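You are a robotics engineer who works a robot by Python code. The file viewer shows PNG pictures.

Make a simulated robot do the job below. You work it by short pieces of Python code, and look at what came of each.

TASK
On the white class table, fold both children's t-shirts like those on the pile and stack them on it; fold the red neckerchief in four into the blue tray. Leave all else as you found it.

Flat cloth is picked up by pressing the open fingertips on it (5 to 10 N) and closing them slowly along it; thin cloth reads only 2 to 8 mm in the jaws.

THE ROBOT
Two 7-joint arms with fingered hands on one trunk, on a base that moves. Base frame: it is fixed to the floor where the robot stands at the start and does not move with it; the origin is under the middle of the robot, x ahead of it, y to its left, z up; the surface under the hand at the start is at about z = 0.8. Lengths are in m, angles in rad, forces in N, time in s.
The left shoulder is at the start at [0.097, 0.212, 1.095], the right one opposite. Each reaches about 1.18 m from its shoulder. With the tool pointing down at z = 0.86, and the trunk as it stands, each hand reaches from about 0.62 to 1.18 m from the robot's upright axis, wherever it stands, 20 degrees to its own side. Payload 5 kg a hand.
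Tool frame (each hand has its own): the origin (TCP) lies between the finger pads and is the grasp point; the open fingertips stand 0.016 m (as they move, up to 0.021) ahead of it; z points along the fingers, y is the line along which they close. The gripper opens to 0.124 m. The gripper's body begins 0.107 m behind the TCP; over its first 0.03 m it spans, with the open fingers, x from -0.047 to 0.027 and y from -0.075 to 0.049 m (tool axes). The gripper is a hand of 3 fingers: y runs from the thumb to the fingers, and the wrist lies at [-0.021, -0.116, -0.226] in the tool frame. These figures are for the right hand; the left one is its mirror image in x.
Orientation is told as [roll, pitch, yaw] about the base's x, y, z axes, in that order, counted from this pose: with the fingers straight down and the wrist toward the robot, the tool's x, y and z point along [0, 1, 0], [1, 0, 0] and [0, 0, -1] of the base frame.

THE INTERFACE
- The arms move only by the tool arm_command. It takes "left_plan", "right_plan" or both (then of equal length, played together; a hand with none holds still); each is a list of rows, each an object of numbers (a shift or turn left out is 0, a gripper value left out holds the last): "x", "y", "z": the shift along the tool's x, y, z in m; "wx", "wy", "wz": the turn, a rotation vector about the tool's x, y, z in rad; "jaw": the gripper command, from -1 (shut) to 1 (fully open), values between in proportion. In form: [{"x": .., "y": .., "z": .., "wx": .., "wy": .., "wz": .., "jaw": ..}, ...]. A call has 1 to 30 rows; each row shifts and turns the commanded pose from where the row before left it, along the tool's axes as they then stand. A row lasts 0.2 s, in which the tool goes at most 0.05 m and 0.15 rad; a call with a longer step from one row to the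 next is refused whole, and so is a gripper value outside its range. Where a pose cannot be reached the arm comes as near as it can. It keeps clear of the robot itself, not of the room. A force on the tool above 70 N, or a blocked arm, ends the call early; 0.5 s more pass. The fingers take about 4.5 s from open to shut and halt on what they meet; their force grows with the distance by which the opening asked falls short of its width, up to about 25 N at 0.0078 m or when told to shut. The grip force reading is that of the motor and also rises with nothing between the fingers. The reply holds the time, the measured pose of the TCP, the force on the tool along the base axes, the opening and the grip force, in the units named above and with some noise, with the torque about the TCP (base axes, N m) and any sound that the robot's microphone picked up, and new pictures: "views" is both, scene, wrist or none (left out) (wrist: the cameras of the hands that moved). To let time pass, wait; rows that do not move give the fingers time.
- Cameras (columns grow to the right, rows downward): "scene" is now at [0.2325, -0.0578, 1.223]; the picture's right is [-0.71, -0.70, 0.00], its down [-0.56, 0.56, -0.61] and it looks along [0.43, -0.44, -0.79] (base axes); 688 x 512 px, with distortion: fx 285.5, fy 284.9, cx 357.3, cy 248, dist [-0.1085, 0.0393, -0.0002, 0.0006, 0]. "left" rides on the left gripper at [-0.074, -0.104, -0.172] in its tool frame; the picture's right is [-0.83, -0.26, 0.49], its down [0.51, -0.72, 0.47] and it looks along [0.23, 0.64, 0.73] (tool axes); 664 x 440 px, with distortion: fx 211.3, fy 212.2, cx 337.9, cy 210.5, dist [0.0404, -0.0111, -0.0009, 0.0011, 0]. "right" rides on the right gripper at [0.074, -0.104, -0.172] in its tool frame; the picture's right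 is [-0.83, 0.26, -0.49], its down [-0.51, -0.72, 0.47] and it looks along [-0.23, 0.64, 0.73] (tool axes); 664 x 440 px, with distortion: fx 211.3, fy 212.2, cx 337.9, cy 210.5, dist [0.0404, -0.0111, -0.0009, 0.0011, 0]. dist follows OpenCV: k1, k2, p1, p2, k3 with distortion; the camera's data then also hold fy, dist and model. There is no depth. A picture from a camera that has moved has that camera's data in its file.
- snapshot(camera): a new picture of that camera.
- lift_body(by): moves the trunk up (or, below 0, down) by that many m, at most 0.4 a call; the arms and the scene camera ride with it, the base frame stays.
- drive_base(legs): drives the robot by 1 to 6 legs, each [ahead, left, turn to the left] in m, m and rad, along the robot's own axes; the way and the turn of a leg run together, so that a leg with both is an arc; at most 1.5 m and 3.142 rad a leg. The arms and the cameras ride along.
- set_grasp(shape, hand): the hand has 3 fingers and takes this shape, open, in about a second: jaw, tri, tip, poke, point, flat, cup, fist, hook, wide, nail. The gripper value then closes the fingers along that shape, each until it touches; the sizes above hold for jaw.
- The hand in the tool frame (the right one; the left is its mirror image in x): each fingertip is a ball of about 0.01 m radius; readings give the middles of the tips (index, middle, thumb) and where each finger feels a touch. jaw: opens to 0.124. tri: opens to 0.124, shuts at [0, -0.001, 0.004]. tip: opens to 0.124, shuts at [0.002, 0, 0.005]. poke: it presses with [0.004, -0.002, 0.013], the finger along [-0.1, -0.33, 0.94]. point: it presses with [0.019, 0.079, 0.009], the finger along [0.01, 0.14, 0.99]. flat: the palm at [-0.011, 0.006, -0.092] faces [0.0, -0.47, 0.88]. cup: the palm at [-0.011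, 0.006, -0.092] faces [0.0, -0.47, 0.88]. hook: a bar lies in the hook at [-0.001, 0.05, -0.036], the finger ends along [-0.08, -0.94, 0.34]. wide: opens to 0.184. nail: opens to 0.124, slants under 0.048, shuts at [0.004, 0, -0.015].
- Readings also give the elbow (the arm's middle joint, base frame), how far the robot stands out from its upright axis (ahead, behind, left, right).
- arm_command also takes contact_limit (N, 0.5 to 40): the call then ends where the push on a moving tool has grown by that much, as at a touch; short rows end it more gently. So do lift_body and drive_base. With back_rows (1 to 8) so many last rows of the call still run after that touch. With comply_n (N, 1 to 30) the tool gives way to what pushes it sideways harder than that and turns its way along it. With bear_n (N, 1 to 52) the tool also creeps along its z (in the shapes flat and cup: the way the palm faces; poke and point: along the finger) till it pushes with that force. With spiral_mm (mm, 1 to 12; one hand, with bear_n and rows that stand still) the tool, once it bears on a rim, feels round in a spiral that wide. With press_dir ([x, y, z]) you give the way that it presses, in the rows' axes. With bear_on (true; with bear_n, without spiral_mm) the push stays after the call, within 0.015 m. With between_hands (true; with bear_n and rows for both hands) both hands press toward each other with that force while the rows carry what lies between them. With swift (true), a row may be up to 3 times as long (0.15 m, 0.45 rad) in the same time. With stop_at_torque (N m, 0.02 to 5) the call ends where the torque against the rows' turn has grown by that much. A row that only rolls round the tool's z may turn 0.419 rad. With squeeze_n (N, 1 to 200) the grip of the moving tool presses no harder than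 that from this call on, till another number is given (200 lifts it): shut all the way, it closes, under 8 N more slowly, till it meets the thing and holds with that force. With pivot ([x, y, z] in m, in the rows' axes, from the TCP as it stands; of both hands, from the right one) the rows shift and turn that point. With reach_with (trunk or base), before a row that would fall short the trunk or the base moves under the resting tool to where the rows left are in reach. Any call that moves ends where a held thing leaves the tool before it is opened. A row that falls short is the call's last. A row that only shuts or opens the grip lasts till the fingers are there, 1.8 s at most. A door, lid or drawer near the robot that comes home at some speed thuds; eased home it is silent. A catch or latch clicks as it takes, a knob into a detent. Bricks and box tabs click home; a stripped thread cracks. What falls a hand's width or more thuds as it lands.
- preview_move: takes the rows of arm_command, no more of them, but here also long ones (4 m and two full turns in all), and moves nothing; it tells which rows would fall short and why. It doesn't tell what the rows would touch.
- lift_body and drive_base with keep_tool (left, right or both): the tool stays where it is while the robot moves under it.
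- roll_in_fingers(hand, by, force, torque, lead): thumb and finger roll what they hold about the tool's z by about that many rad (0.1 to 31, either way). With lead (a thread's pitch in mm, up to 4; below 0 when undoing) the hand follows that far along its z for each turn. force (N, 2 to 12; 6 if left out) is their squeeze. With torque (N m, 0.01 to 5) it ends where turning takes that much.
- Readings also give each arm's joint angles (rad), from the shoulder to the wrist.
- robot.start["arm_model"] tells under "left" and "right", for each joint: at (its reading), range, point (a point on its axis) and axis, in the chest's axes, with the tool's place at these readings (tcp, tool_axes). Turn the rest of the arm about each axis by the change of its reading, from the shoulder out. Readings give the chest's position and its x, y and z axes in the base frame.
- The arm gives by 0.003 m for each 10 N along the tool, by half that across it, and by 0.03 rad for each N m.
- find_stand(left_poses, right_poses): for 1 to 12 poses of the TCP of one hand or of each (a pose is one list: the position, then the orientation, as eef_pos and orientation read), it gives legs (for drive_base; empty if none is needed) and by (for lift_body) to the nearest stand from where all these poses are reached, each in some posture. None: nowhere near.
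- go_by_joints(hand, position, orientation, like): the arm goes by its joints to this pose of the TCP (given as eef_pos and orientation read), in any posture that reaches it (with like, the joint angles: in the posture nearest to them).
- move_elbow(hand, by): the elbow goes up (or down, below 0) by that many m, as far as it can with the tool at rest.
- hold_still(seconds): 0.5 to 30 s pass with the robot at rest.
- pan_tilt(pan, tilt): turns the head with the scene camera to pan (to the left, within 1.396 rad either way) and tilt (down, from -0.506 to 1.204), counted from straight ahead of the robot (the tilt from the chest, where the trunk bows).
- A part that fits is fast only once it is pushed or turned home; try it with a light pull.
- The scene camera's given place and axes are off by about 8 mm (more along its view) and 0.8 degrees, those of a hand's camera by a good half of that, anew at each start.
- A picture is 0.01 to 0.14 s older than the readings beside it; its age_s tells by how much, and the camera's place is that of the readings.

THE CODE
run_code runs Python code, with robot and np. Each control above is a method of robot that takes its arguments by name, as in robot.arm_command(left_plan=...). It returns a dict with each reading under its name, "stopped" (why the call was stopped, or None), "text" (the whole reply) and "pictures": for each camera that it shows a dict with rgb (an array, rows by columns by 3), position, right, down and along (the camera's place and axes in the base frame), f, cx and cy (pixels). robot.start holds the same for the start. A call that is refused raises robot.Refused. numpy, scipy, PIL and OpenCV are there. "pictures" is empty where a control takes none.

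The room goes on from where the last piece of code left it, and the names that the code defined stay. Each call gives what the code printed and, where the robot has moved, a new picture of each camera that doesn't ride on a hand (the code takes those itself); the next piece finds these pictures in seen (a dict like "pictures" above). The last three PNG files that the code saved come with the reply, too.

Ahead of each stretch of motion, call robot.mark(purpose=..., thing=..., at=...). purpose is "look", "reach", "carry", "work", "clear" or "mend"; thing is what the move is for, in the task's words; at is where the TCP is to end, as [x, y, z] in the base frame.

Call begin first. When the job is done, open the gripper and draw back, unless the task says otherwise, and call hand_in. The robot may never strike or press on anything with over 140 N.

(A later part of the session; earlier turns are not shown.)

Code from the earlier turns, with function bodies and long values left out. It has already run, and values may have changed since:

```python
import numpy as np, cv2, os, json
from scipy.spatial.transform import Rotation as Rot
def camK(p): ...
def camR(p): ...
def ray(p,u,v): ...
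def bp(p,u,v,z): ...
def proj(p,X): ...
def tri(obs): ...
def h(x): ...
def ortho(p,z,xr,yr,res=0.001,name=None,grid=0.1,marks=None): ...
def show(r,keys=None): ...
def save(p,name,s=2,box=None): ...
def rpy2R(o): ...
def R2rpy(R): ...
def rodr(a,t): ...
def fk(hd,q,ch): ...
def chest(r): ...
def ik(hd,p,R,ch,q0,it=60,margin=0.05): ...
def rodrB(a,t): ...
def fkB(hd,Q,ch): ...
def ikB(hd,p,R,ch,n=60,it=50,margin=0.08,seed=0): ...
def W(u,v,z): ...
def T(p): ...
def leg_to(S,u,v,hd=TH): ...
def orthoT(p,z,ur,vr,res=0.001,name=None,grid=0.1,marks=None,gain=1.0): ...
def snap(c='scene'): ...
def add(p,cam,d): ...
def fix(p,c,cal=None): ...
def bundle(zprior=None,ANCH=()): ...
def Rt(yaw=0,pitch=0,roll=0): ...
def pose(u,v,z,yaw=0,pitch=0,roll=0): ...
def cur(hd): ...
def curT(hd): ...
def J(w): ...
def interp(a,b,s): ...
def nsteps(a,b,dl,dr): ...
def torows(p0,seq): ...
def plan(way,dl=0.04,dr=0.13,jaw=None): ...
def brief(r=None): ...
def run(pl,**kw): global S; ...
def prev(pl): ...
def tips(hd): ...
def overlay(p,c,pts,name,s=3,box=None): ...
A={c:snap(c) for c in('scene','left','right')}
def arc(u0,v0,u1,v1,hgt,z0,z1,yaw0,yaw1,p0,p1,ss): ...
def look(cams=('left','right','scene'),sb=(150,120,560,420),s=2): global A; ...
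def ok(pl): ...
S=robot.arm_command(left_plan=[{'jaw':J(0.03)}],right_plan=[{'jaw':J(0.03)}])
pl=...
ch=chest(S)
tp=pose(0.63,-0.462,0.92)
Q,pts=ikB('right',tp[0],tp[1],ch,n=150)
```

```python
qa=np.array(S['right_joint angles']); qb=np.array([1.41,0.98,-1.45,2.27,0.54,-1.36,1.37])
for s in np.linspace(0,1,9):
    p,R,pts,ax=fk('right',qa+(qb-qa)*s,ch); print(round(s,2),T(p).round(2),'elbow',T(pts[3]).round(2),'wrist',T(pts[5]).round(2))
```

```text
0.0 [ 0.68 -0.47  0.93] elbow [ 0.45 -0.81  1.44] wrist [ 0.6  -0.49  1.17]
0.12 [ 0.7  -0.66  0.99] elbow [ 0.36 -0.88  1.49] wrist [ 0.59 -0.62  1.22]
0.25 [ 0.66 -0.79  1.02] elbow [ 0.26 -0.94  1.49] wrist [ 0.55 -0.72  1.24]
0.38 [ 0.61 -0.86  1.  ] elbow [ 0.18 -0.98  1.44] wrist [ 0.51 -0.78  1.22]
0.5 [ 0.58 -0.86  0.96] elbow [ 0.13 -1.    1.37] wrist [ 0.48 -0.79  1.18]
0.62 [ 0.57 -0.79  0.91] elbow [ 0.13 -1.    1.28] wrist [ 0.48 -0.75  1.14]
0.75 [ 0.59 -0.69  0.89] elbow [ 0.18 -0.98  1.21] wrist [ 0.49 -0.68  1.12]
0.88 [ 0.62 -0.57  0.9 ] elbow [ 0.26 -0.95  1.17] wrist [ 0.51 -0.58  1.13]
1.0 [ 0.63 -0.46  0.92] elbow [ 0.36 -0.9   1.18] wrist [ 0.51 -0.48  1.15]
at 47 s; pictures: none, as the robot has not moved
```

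```python
mid=pose(0.60,-0.72,1.08); end=pose(0.63,-0.455,0.93)
qm,e,_=ik('right',mid[0],mid[1],ch,(qa+qb)/2,it=200); qe,e2,_=ik('right',end[0],end[1],ch,qb,it=200); print(qm.round(2),e,qe.round(2),e2)
for a_,b_ in((qa,qm),(qm,qe)):
  for s in np.linspace(0,1,6):
    p,R,pts,ax=fk('right',a_+(b_-a_)*s,ch); print(round(s,2),T(p).round(2),'elbow',T(pts[3]).round(2),'wrist',T(pts[5]).round(2))
```

```text
[ 0.24  1.9  -0.13  2.29  1.1  -0.75  1.03] 8.036995002316923e-05 [ 1.42  0.96 -1.44  2.27  0.56 -1.39  1.37] 0.00020313860955472427
0.0 [ 0.68 -0.47  0.93] elbow [ 0.45 -0.81  1.44] wrist [ 0.6  -0.49  1.17]
0.2 [ 0.69 -0.57  0.99] elbow [ 0.39 -0.86  1.49] wrist [ 0.59 -0.57  1.22]
0.4 [ 0.67 -0.64  1.03] elbow [ 0.32 -0.89  1.52] wrist [ 0.57 -0.63  1.26]
0.6 [ 0.65 -0.7   1.06] elbow [ 0.25 -0.93  1.52] wrist [ 0.54 -0.69  1.29]
0.8 [ 0.62 -0.72  1.07] elbow [ 0.19 -0.95  1.5 ] wrist [ 0.51 -0.72  1.3 ]
1.0 [ 0.6  -0.72  1.08] elbow [ 0.14 -0.97  1.47] wrist [ 0.48 -0.74  1.31]
0.0 [ 0.6  -0.72  1.08] elbow [ 0.14 -0.97  1.47] wrist [ 0.48 -0.74  1.31]
0.2 [ 0.58 -0.74  1.03] elbow [ 0.12 -1.    1.38] wrist [ 0.47 -0.76  1.25]
0.4 [ 0.58 -0.7   0.97] elbow [ 0.14 -1.    1.29] wrist [ 0.48 -0.73  1.2 ]
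0.6 [ 0.6  -0.63  0.94] elbow [ 0.19 -0.98  1.22] wrist [ 0.5  -0.66  1.17]
0.8 [ 0.62 -0.54  0.92] elbow [ 0.27 -0.94  1.18] wrist [ 0.51 -0.57  1.15]
1.0 [ 0.63 -0.46  0.93] elbow [ 0.37 -0.89  1.18] wrist [ 0.51 -0.48  1.16]
at 47 s; pictures: none, as the robot has not moved
```

```python
robot.mark(purpose='mend',thing='yellow t-shirt: doubled-back hem corner and cuff',at=list(W(0.625,-0.452,0.82)))
S=robot.go_by_joints(hand='right',position=list(mid[0]),orientation=list(R2rpy(mid[1])),like=list(qm)); brief(); show(S,['right_joint ang'])
S=robot.go_by_joints(hand='right',position=list(end[0]),orientation=list(R2rpy(end[1])),like=list(qe)); brief(); show(S,['right_joint ang'])
pl=plan({'left':[pose(0.685,-0.165,0.86,0,0.015)],'right':[pose(0.624,-0.452,0.85,0,0.015)]},dl=0.025,jaw={'left':J(0.02),'right':J(0.02)})
if ok(pl): run(pl)
look(())
def zoomL(n='l.png'): save(A['left'],n,5,(250,150,490,350))
def zoomR(n='r.png'): save(A['right'],n,5,(190,150,430,350))
def foot(hd,z): 
    t=tips(hd); return list(t)+[np.array([a[0],a[1],z]) for a in t]
overlay(A['left'],'left',foot('left',0.812),'l.png',5,(250,150,490,350)); overlay(A['right'],'right',foot('right',0.805),'r.png',5,(190,150,430,350))
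```

```text
t 51.9 stopped None
  left [ 0.8042 -0.1193  0.9335 -0.005   0.326  -0.004 ] F [0.5, 0.0, -0.4] w 0.0304 g 0.0 elb [0.44 0.2  1.16]
  right [ 6.0010e-01 -7.1970e-01  1.0796e+00  1.0000e-03  2.0000e-03 -2.0000e-03] F [-0.2, -0.1, -0.2] w 0.0312 g 0.1 elb [ 0.14 -0.98  1.46]
right_joint angles [0.248, 1.88, -0.126, 2.285, 1.098, -0.777, 1.018]
t 56.5 stopped None
  left [ 0.8042 -0.1193  0.9333 -0.005   0.325  -0.004 ] F [0.5, -0.1, -0.1] w 0.0304 g 0.2 elb [0.44 0.2  1.16]
  right [ 0.6298 -0.4552  0.9302 -0.002   0.004  -0.    ] F [-0.1, 0.2, 0.2] w 0.0312 g 0.0 elb [ 0.36 -0.89  1.17]
right_joint angles [1.365, 0.956, -1.381, 2.272, 0.555, -1.405, 1.344]
t 58.1 stopped None
  left [ 0.6847 -0.1655  0.8599 -0.002   0.007   0.    ] F [0.7, -0.2, 0.1] w 0.0201 g 0.1 elb [0.35 0.24 1.1 ]
  right [ 0.624  -0.4518  0.8496 -0.001   0.012  -0.    ] F [-0.4, 0.0, -0.2] w 0.0194 g 0.1 elb [ 0.35 -0.88  1.13]
at 58 s; pictures: scene, l.png, r.png
```

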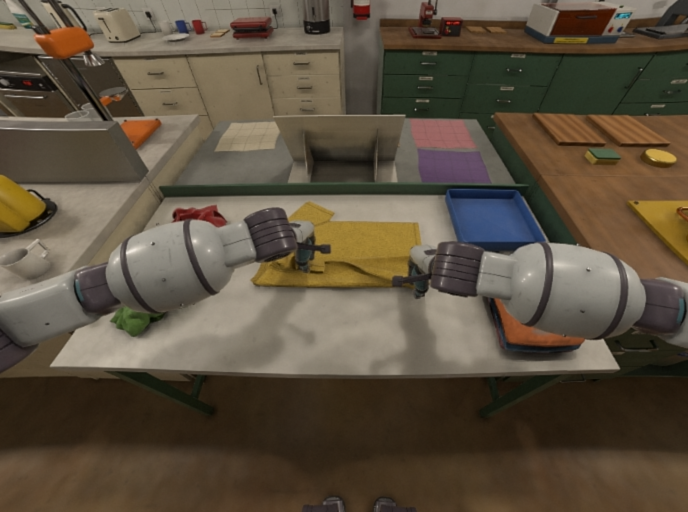

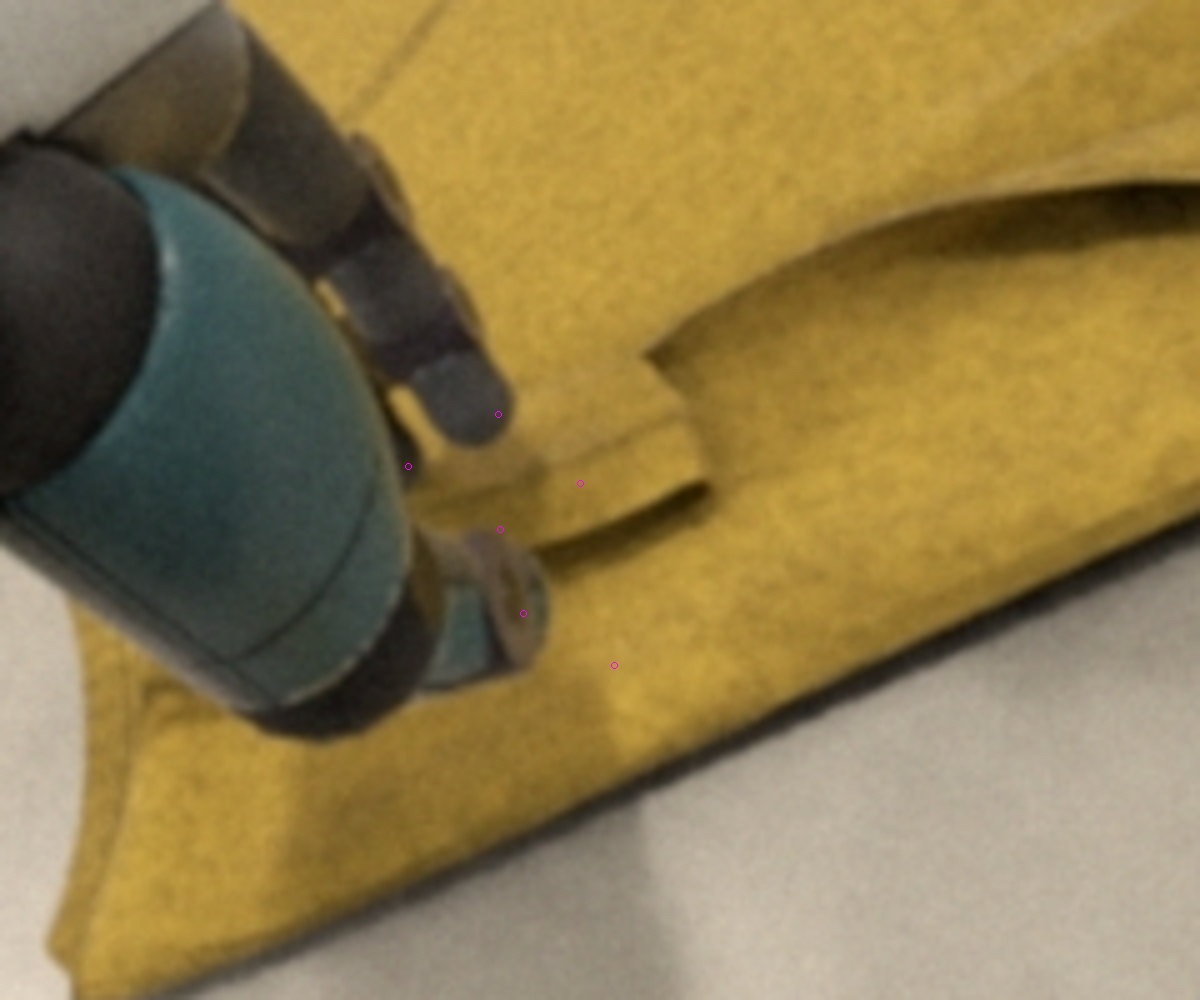

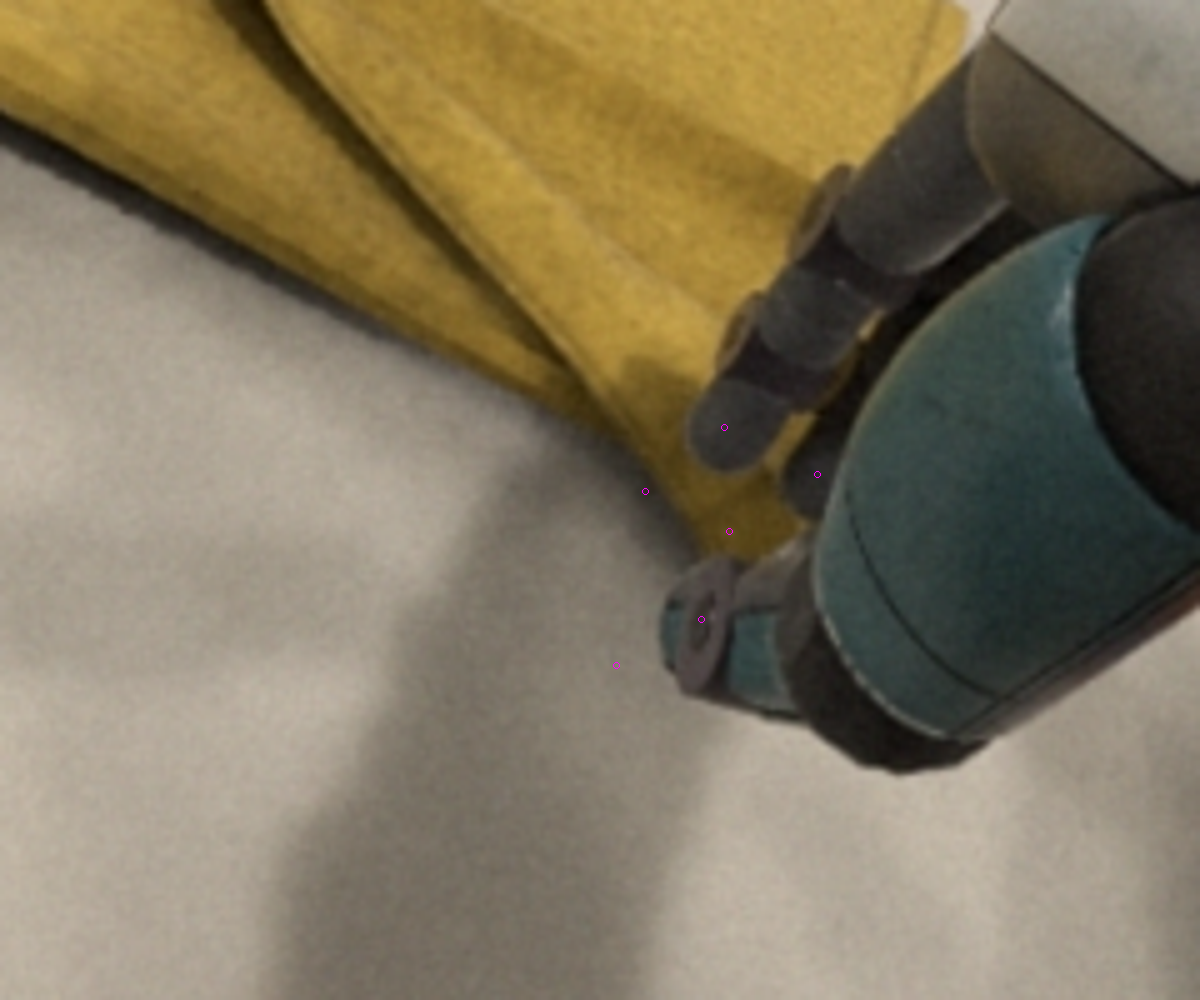

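```python
ANCH=[]
def anchor(p,c,hd,i,u,v):
    pp,R=cur(hd); ANCH.append((p,c,pp+R@np.array(S[hd+'_fingertips'][i]),u,v))
for _ in range(8):
    anchor(A['left'],'left','left',0,250+470/5-0.5,150+400/5-0.5); anchor(A['right'],'right','right',0,190+735/5-0.5,150+425/5-0.5)
z,cal,pt=bundle(0.802,ANCH); CAL=cal
run(plan({'left':[pose(0.69,-0.167,0.827,0,0.015)],'right':[pose(0.626,-0.459,0.8195,0,0.015)]},dl=0.008),contact_limit=4)
S=robot.arm_command(left_plan=[{'y':0.002,'jaw':-1}]*4+[{'jaw':-1}]*3,right_plan=[{'y':0.002,'jaw':-1}]*4+[{'jaw':-1}]*3); brief()
look(()); zoomL(); zoomR()
```

```text
rms 0.6193825755110512 z 0.8008812165181495 {'scene': array([0.0005, 0.0077, 0.0055, 0.0162, 0.0141, 0.0092]), 'left': array([-0.0042,  0.0064,  0.0068,  0.002 ,  0.0126, -0.0003]), 'right': array([ 0.0015,  0.0018,  0.0037,  0.0068,  0.0011, -0.0087])}
t 59.8 stopped None
  left [ 0.6895 -0.1671  0.8269 -0.002   0.019   0.    ] F [0.5, -0.1, -0.1] w 0.0201 g 0.1 elb [0.35 0.23 1.09]
  right [ 0.6272 -0.4592  0.8203 -0.001   0.012  -0.    ] F [-0.2, 0.4, 2.2] w 0.0194 g 0.0 elb [ 0.34 -0.88  1.13]
t 61.7 stopped None
  left [ 0.6977 -0.1666  0.8267 -0.002   0.019   0.    ] F [0.4, -0.3, 0.1] w 0.0 g 24.9 elb [0.35 0.23 1.09]
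  right [ 0.635  -0.4595  0.8193 -0.      0.014   0.    ] F [-0.3, -0.2, 0.8] w 0.0 g 25.2 elb [ 0.35 -0.88  1.13]
at 62 s; pictures: scene, l.png, r.png
```

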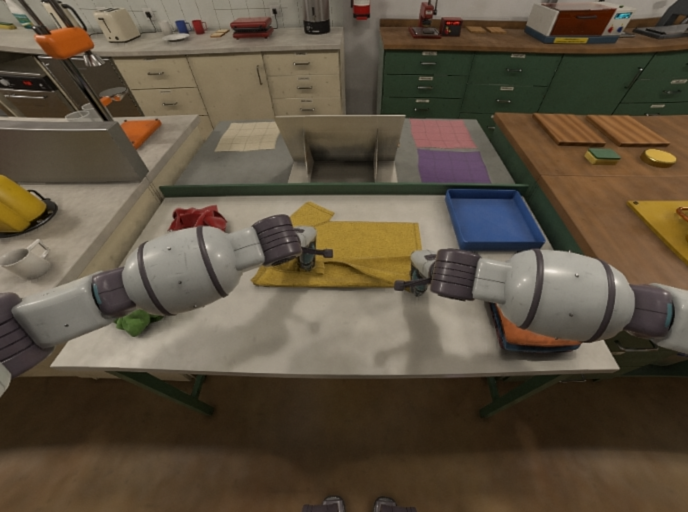

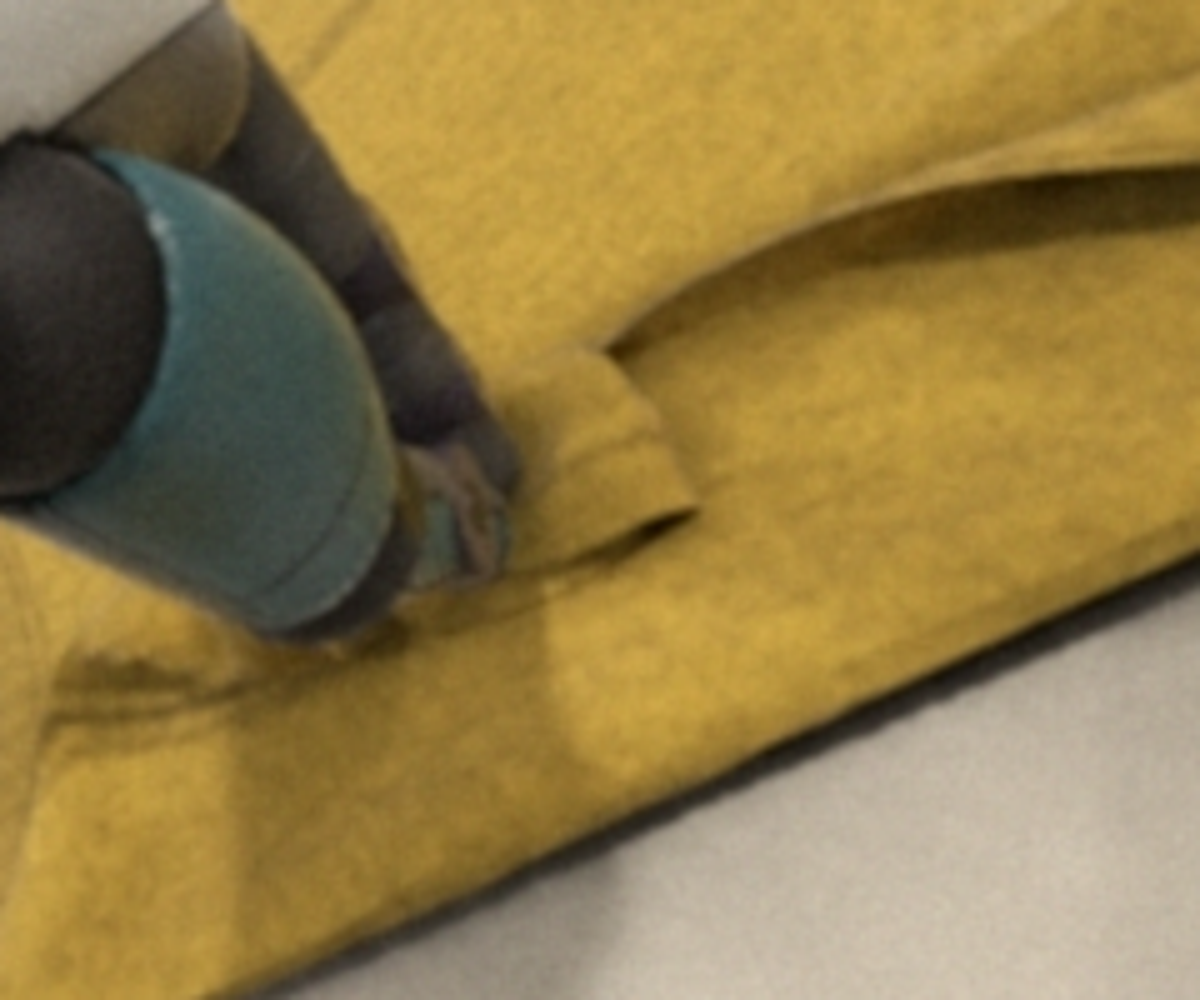

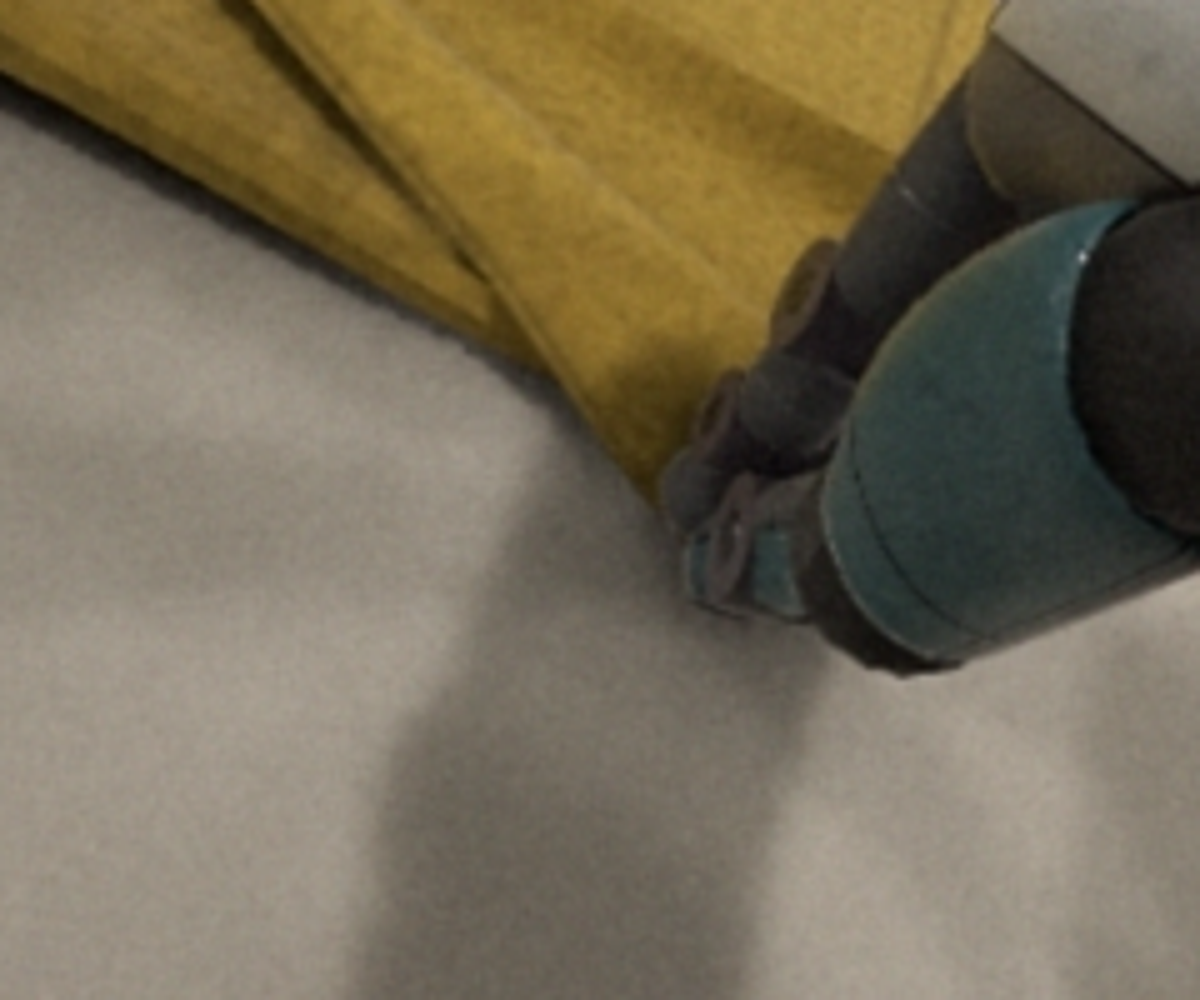

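```python
run(plan({'left':[pose(0.692,-0.167,0.857,0,0.015)],'right':[pose(0.63,-0.462,0.85,0,0.015)]},dl=0.012))
look(()); zoomL(); zoomR()
```

```text
t 63.1 stopped None
  left [ 0.6923 -0.1665  0.8575  0.007   0.017   0.    ] F [0.3, -0.3, -0.5] w 0.0 g 19.8 elb [0.36 0.24 1.1 ]
  right [ 0.6295 -0.4619  0.8502 -0.002   0.012   0.    ] F [0.1, -0.4, -0.4] w 0.0 g 13.9 elb [ 0.35 -0.89  1.14]
at 64 s; pictures: scene, l.png, r.png
```

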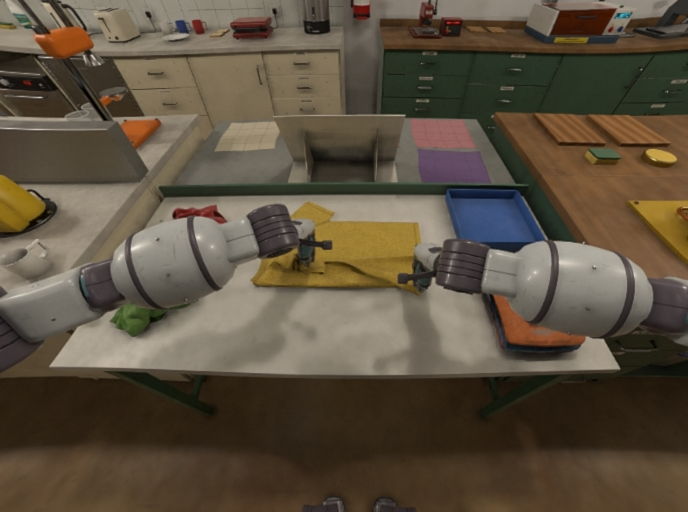

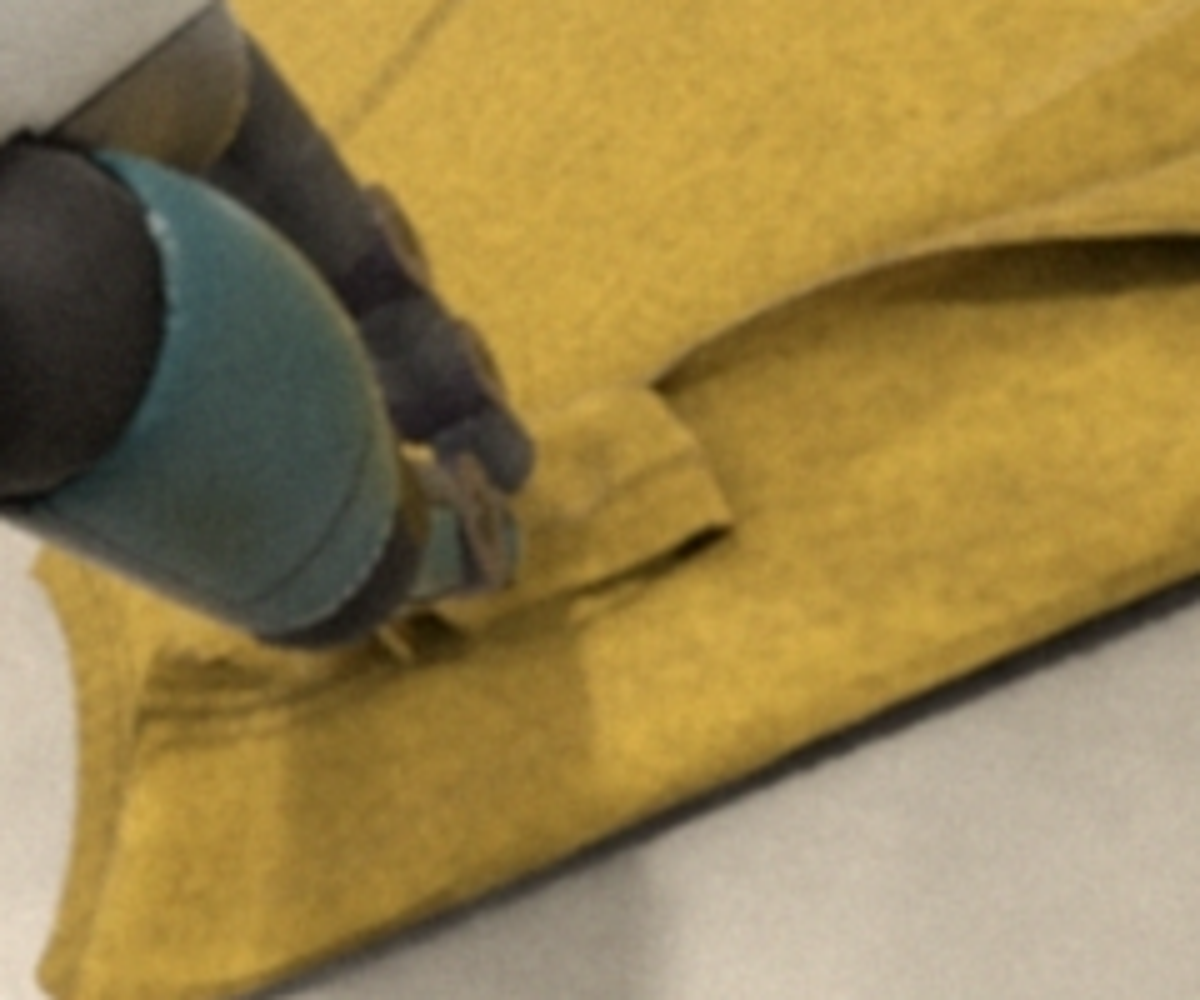

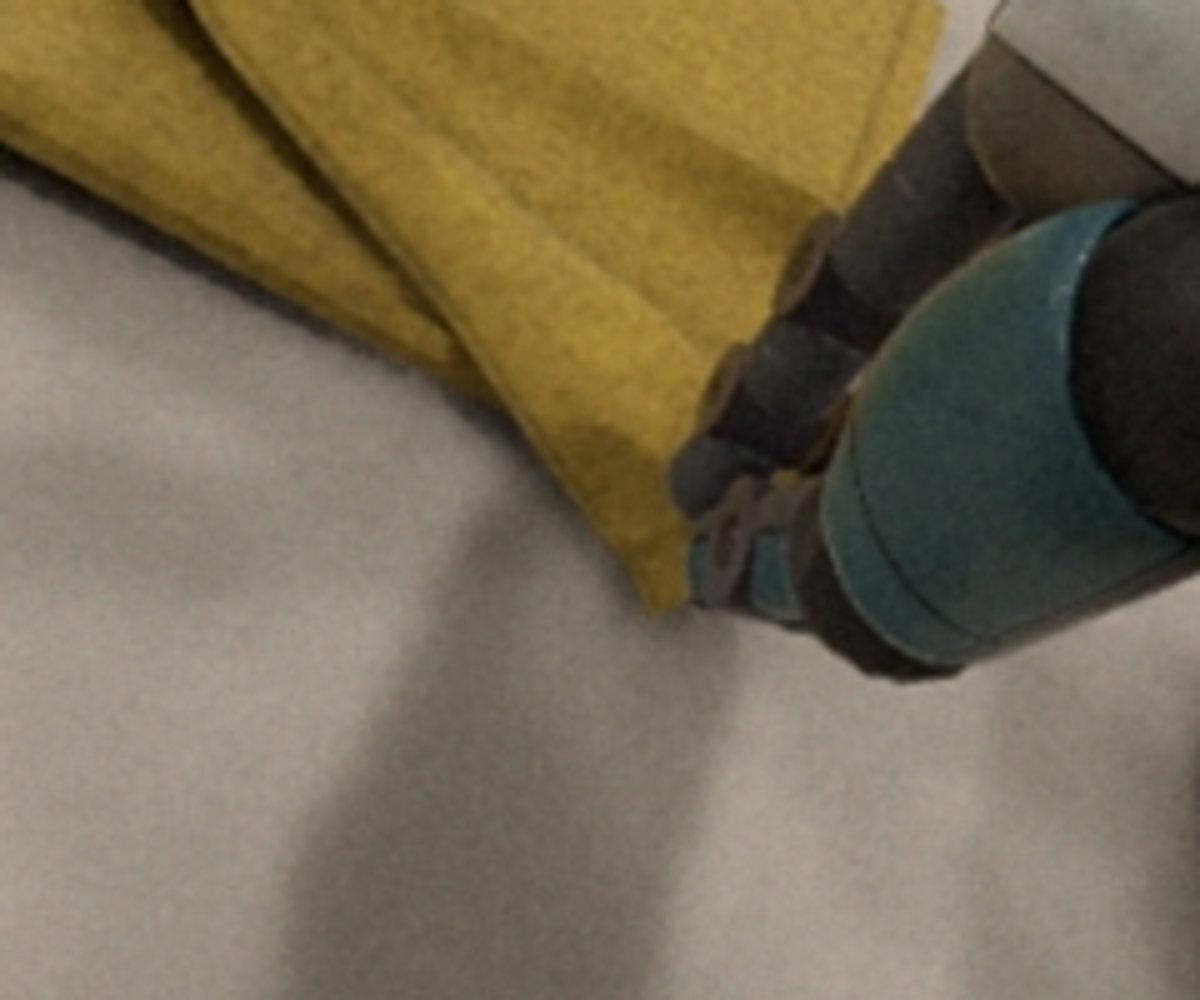

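```python
def om(c,z,ur,vr,name,res=0.0004,marks=None,grid=0.05): orthoT(fix(A[c],c),z,ur,vr,res,name,grid=grid,gain={'left':1.05,'right':1.3,'scene':1.3}[c],marks=marks)
om('right',0.805,(0.56,0.8),(-0.55,-0.2),'r.png',0.0003,grid=0.02); om('scene',0.81,(0.55,1.05),(-0.6,0.1),'a.png',0.0007)
show(S,['fingertips'])
```

```text
left_fingertips [[-0.0069, 0.0067, 0.0061], [0.0169, 0.0026, 0.005], [0.0013, -0.0061, 0.0035]]
right_fingertips [[0.0088, 0.0073, 0.0055], [-0.015, 0.0051, 0.0047], [-0.0011, -0.0071, 0.0044]]
at 64 s; pictures: r.png, a.png
```

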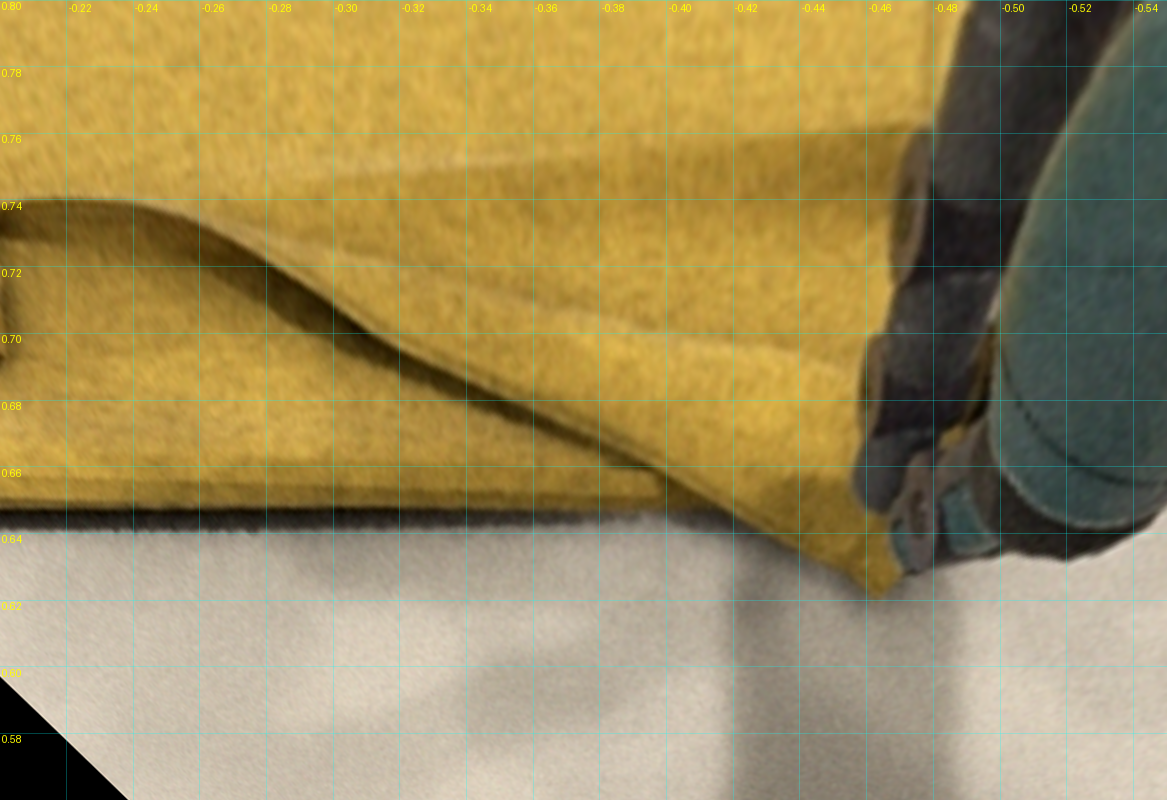

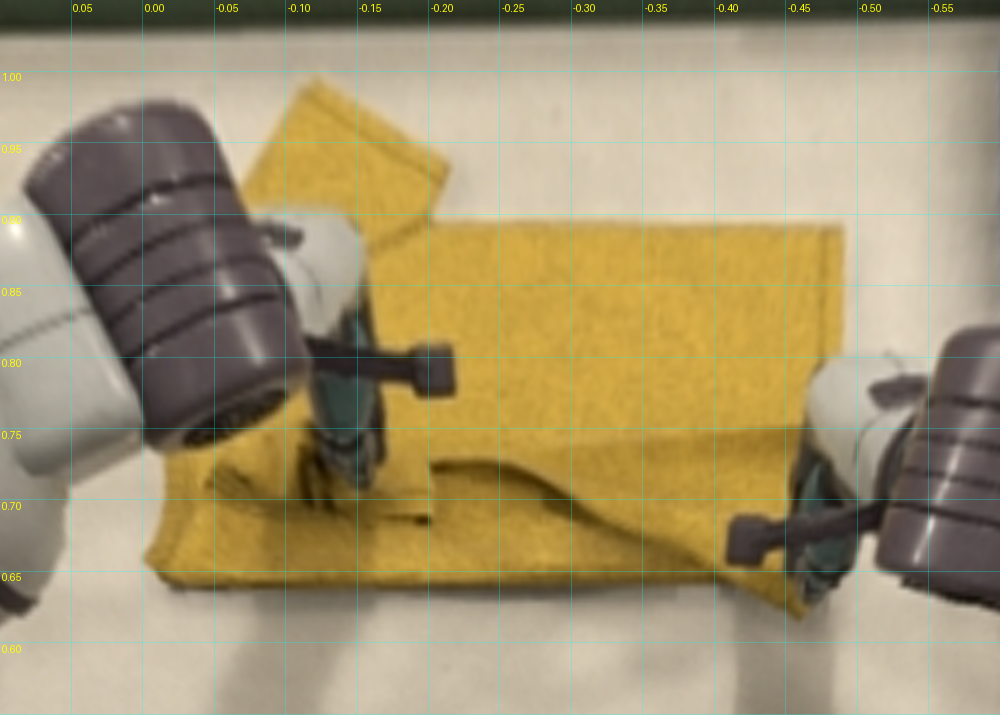

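```python
run(plan({'right':[pose(0.62,-0.454,0.835,0,0.03),pose(0.62,-0.454,0.835,0,0.03),pose(0.62,-0.454,0.815,0,0.03)]},dl=[0.005,0.005,0.004],jaw={'right':J(0.02)}),contact_limit=3)
S=robot.arm_command(right_plan=[{}]*3+[{'y':-0.007}]*5+[{}],bear_n=7); brief(); show(S,['right_touch','right_moment'])
look(()); zoomR('l.png')
S=robot.arm_command(right_plan=[{'jaw':-1}]*7,bear_n=7); brief(); show(S,['right_touch','right_moment','right_fingertips'])
look(()); zoomR()
```

```text
t 66.5 stopped stopped in row 10 (right hand): the force on the tool changed by as much as was asked; the commanded pose now lies on the row's line, as far along as the tool got
  left [ 0.6925 -0.1668  0.8573  0.007   0.017   0.    ] F [0.3, -0.4, -0.2] w 0.0 g 3.5 elb [0.36 0.24 1.1 ]
  right [ 0.6205 -0.4534  0.8202  0.009   0.029   0.    ] F [-0.2, 0.0, 2.4] w 0.0209 g 0.0 elb [ 0.35 -0.88  1.12]
t 68.7 stopped None
  left [ 0.6924 -0.1666  0.8576  0.007   0.017  -0.002 ] F [0.3, -0.4, -0.1] w 0.0 g 3.5 elb [0.36 0.24 1.1 ]
  right [ 0.5852 -0.4537  0.8194  0.008   0.026  -0.002 ] F [1.0, -0.4, 5.5] w 0.022 g 0.1 elb [ 0.33 -0.89  1.12]
right_moment [-0.1, -0.07, 0.01]
t 71.0 stopped None
  left [ 0.6924 -0.1665  0.8577  0.007   0.017  -0.002 ] F [0.2, -0.5, 0.0] w 0.0 g 2.6 elb [0.36 0.24 1.1 ]
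  right [ 0.5854 -0.4532  0.8185  0.008   0.028   0.    ] F [0.3, 1.3, 6.9] w 0.0 g 24.5 elb [ 0.33 -0.89  1.12]
right_moment [0.1, -0.05, 0.06]
right_fingertips [[0.0039, 0.005, 0.0051], [-0.0158, 0.0, 0.0038], [-0.0026, -0.0072, 0.0039]]
at 71 s; pictures: scene, l.png, r.png
```

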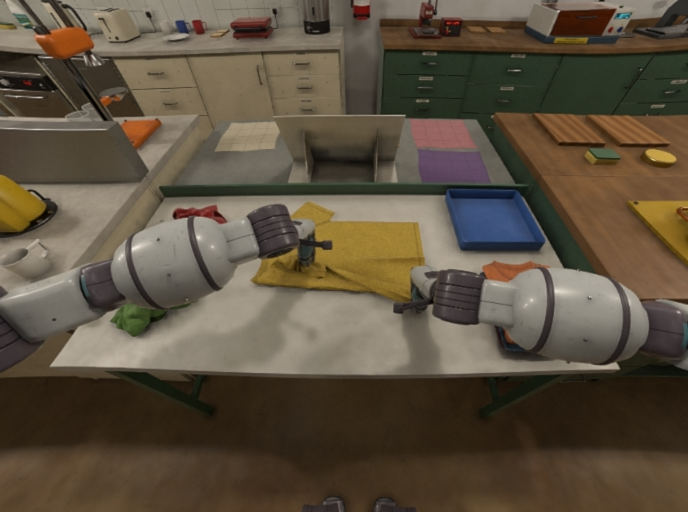

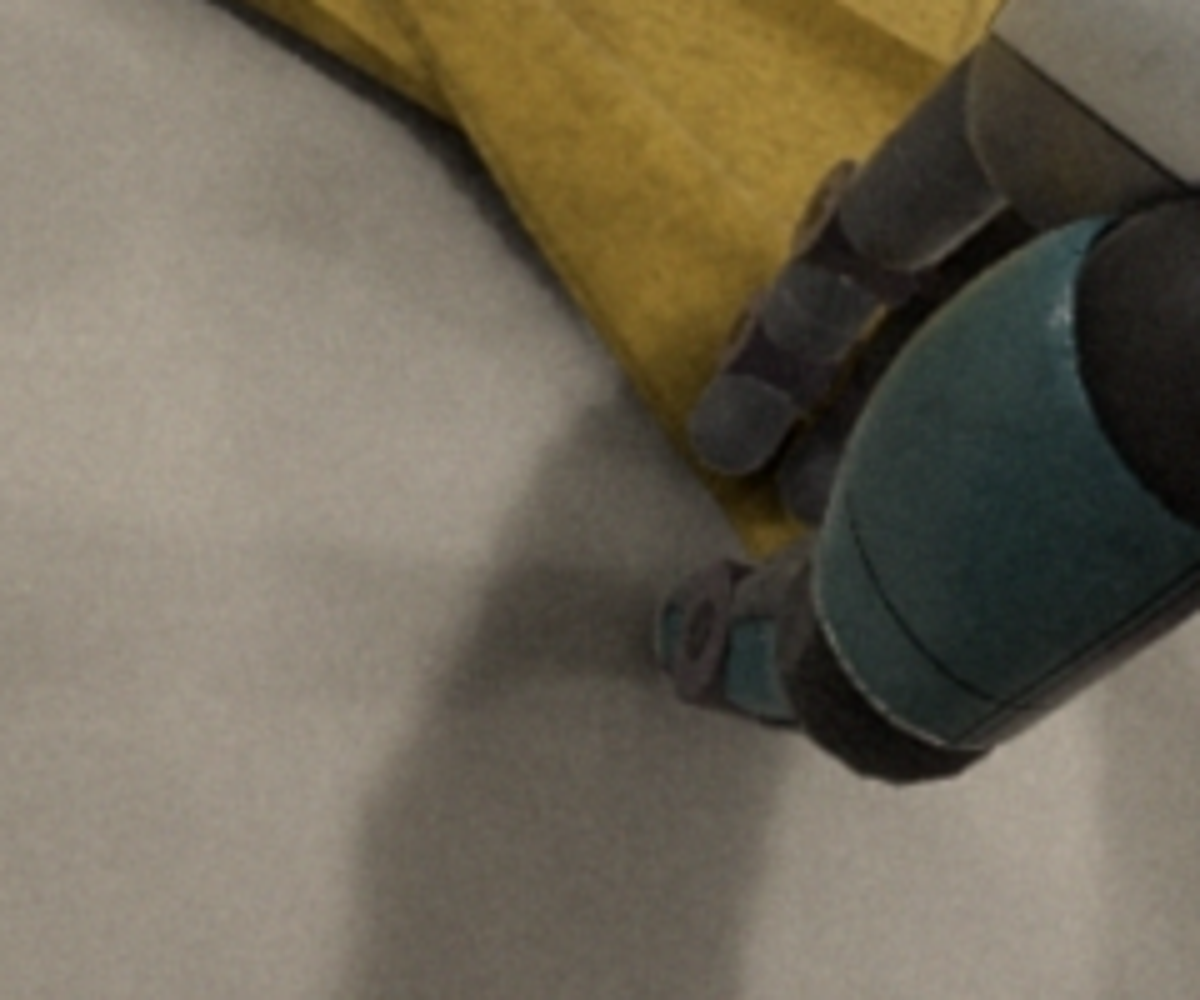

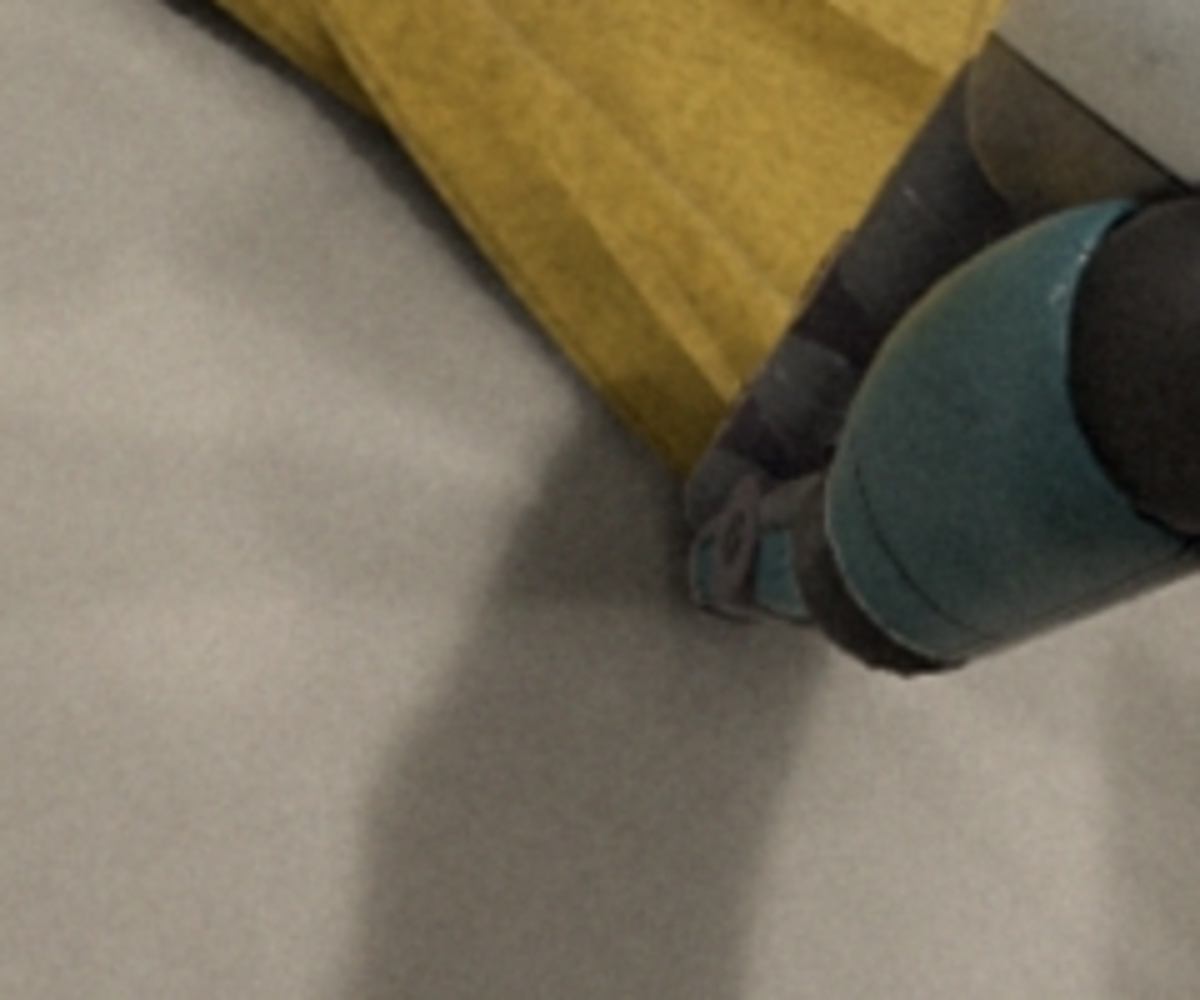

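```python
run(plan({'right':[pose(0.588,-0.456,0.832,0,0.03),pose(0.60,-0.462,0.86,0,0.1)]},dl=[0.005,0.01]))
look(()); zoomR(); om('scene',0.81,(0.55,1.05),(-0.6,0.1),'a.png',0.0007)
```

```text
t 72.8 stopped None
  left [ 0.6926 -0.1667  0.8574  0.007   0.017   0.    ] F [0.3, -0.2, 0.1] w 0.0 g 3.6 elb [0.36 0.24 1.1 ]
  right [ 0.5998 -0.4622  0.8571  0.      0.1     0.002 ] F [-0.4, 0.2, 0.1] w 0.0 g 3.3 elb [ 0.34 -0.89  1.14]
at 73 s; pictures: scene, r.png, a.png
```

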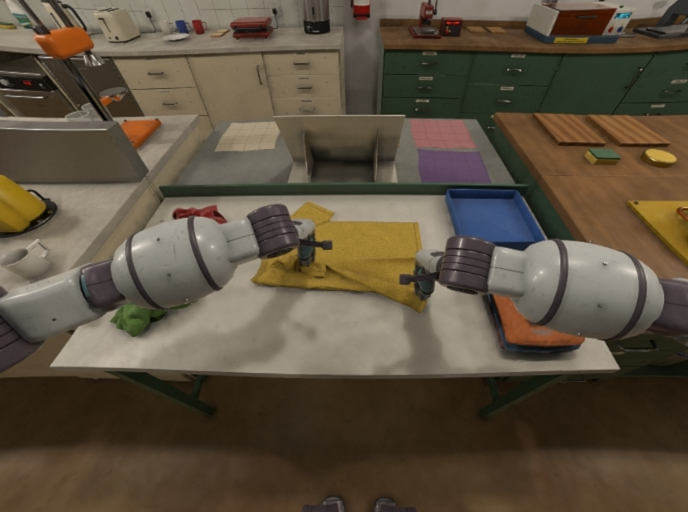

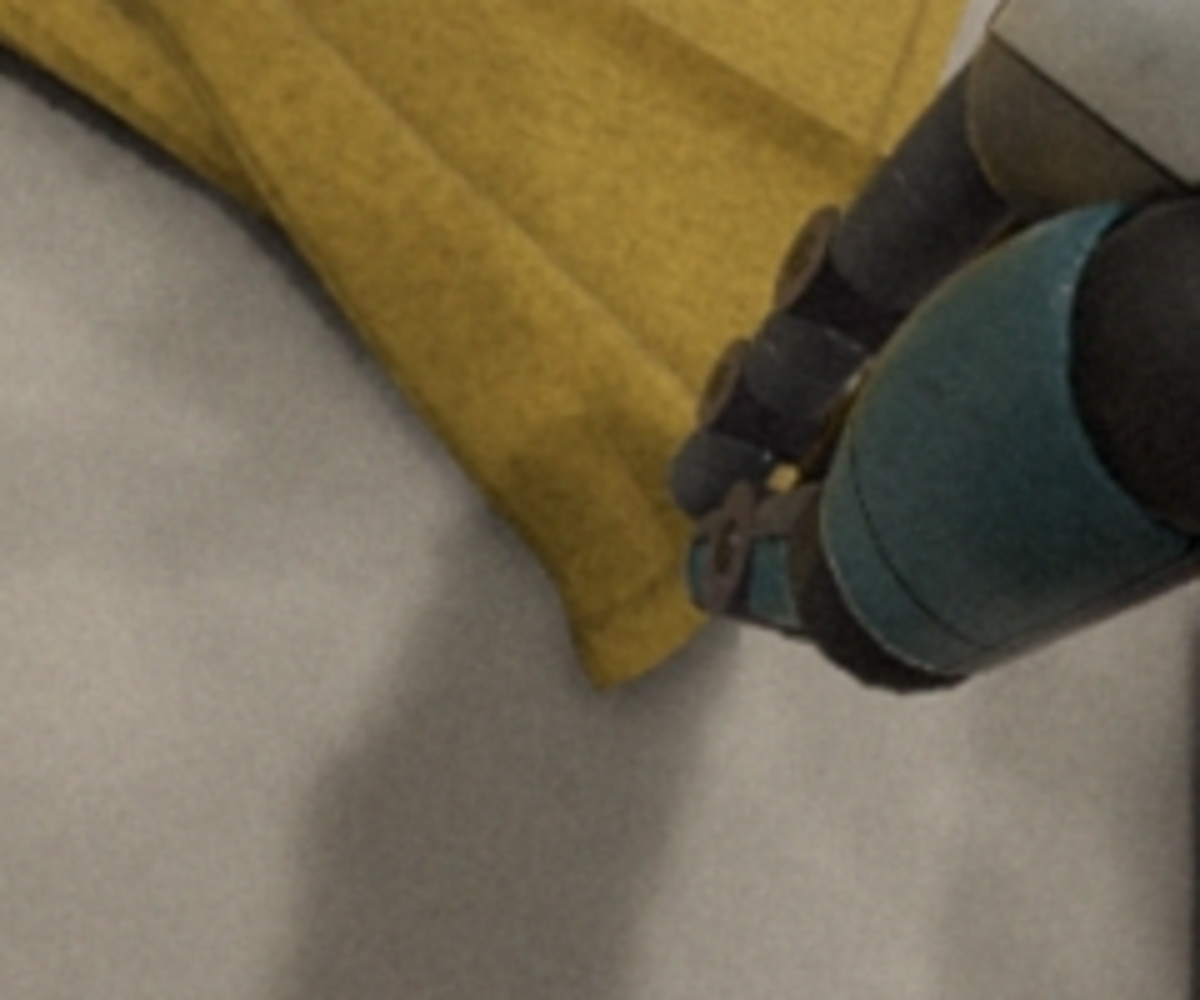

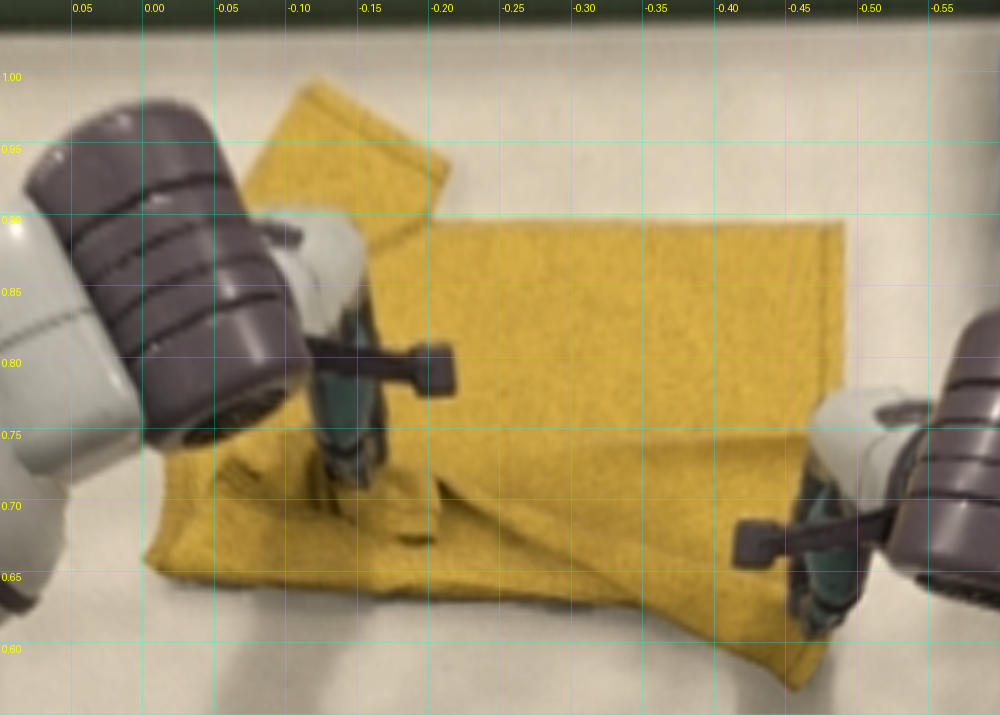

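```python
BOX=[((0.40,1.04),(-0.90,0.44),0.802,'table'),((0.76,1.04),(-0.87,-0.59),0.865,'tray'),((0.45,0.71),(-0.84,-0.62),0.865,'pile'),((1.03,1.06),(-0.92,0.46),0.865,'rail'),
     ((0.46,2),(-2,-0.96),0.93,'bench'),((0.48,2),(0.46,2),0.93,'counter'),((0.5,0.7),(0.52,0.72),1.04,'mug'),((0.85,1.1),(0.5,1.2),1.15,'box'),((1.12,1.5),(-0.55,-0.05),1.08,'carton')]
def clearance(hd,pl):
    p,R=cur(hd); q=np.array(S[hd+'_joint angles']); ch=chest(S); best=(9,); sg=1 if hd=='right' else -1
    for i,r_ in enumerate(pl[hd+'_plan']):
        p=p+R@np.array([r_['x'],r_['y'],r_['z']]); R=R@Rot.from_rotvec([r_['wx'],r_['wy'],r_['wz']]).as_matrix()
        q,e,pts=ik(hd,p,R,ch,q,it=15,margin=0.0)
        el,wr=pts[3],pts[5]
        for nm,X,rad in(('elbow',el,0.075),('fore',el+(wr-el)*0.6,0.085),('upper',(el+pts[1])/2,0.07),('wrist',wr,0.065),('cam',p+R@np.array([sg*0.074,-0.104,-0.172]),0.022),('palm',p+R@np.array([0,-0.02,-0.13]),0.05)):
            X=T(X)
            for ur,vr,z,n in BOX:
                d=np.linalg.norm([max(ur[0]-X[0],0,X[0]-ur[1]),max(vr[0]-X[1],0,X[1]-vr[1]),max(X[2]-z,0)])-rad
                if d<best[0]: best=(round(float(d),3),nm,n,i)
    return best
def chk(pl):
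    g=ok(pl); cl={k[:-5]:clearance(k[:-5],pl) for k in pl}; print('reach',g,cl); return g and all(c[0]>0.012 for c in cl.values())
y0=1.07; e=np.array([np.cos(y0),np.sin(y0)]); n_=np.array([np.sin(y0),-np.cos(y0)]); c0=np.array([0.569,-0.459])
g=c0+e*0.038+n_*0.012
om('right',0.805,(0.52,0.8),(-0.55,-0.15),'r.png',0.0003,grid=0.02,marks=[g-e*0.0275,g+e*0.0275-n_*0.008,g+e*0.0275+n_*0.015])
print(g)
pl=plan({'right':[pose(*g,0.84,y0,0.015),pose(*g,0.82,y0,0.015),pose(0.62,-0.43,0.89,1.3,0,0.4),pose(0.71,-0.435,0.84,1.57,0,0.85)]},dr=0.15); chk(pl)
```

```text
[ 0.59777113 -0.43142787]
reach True {'right': (0.05, 'wrist', 'tray', 16)}
at 73 s; pictures: scene, r.png
```

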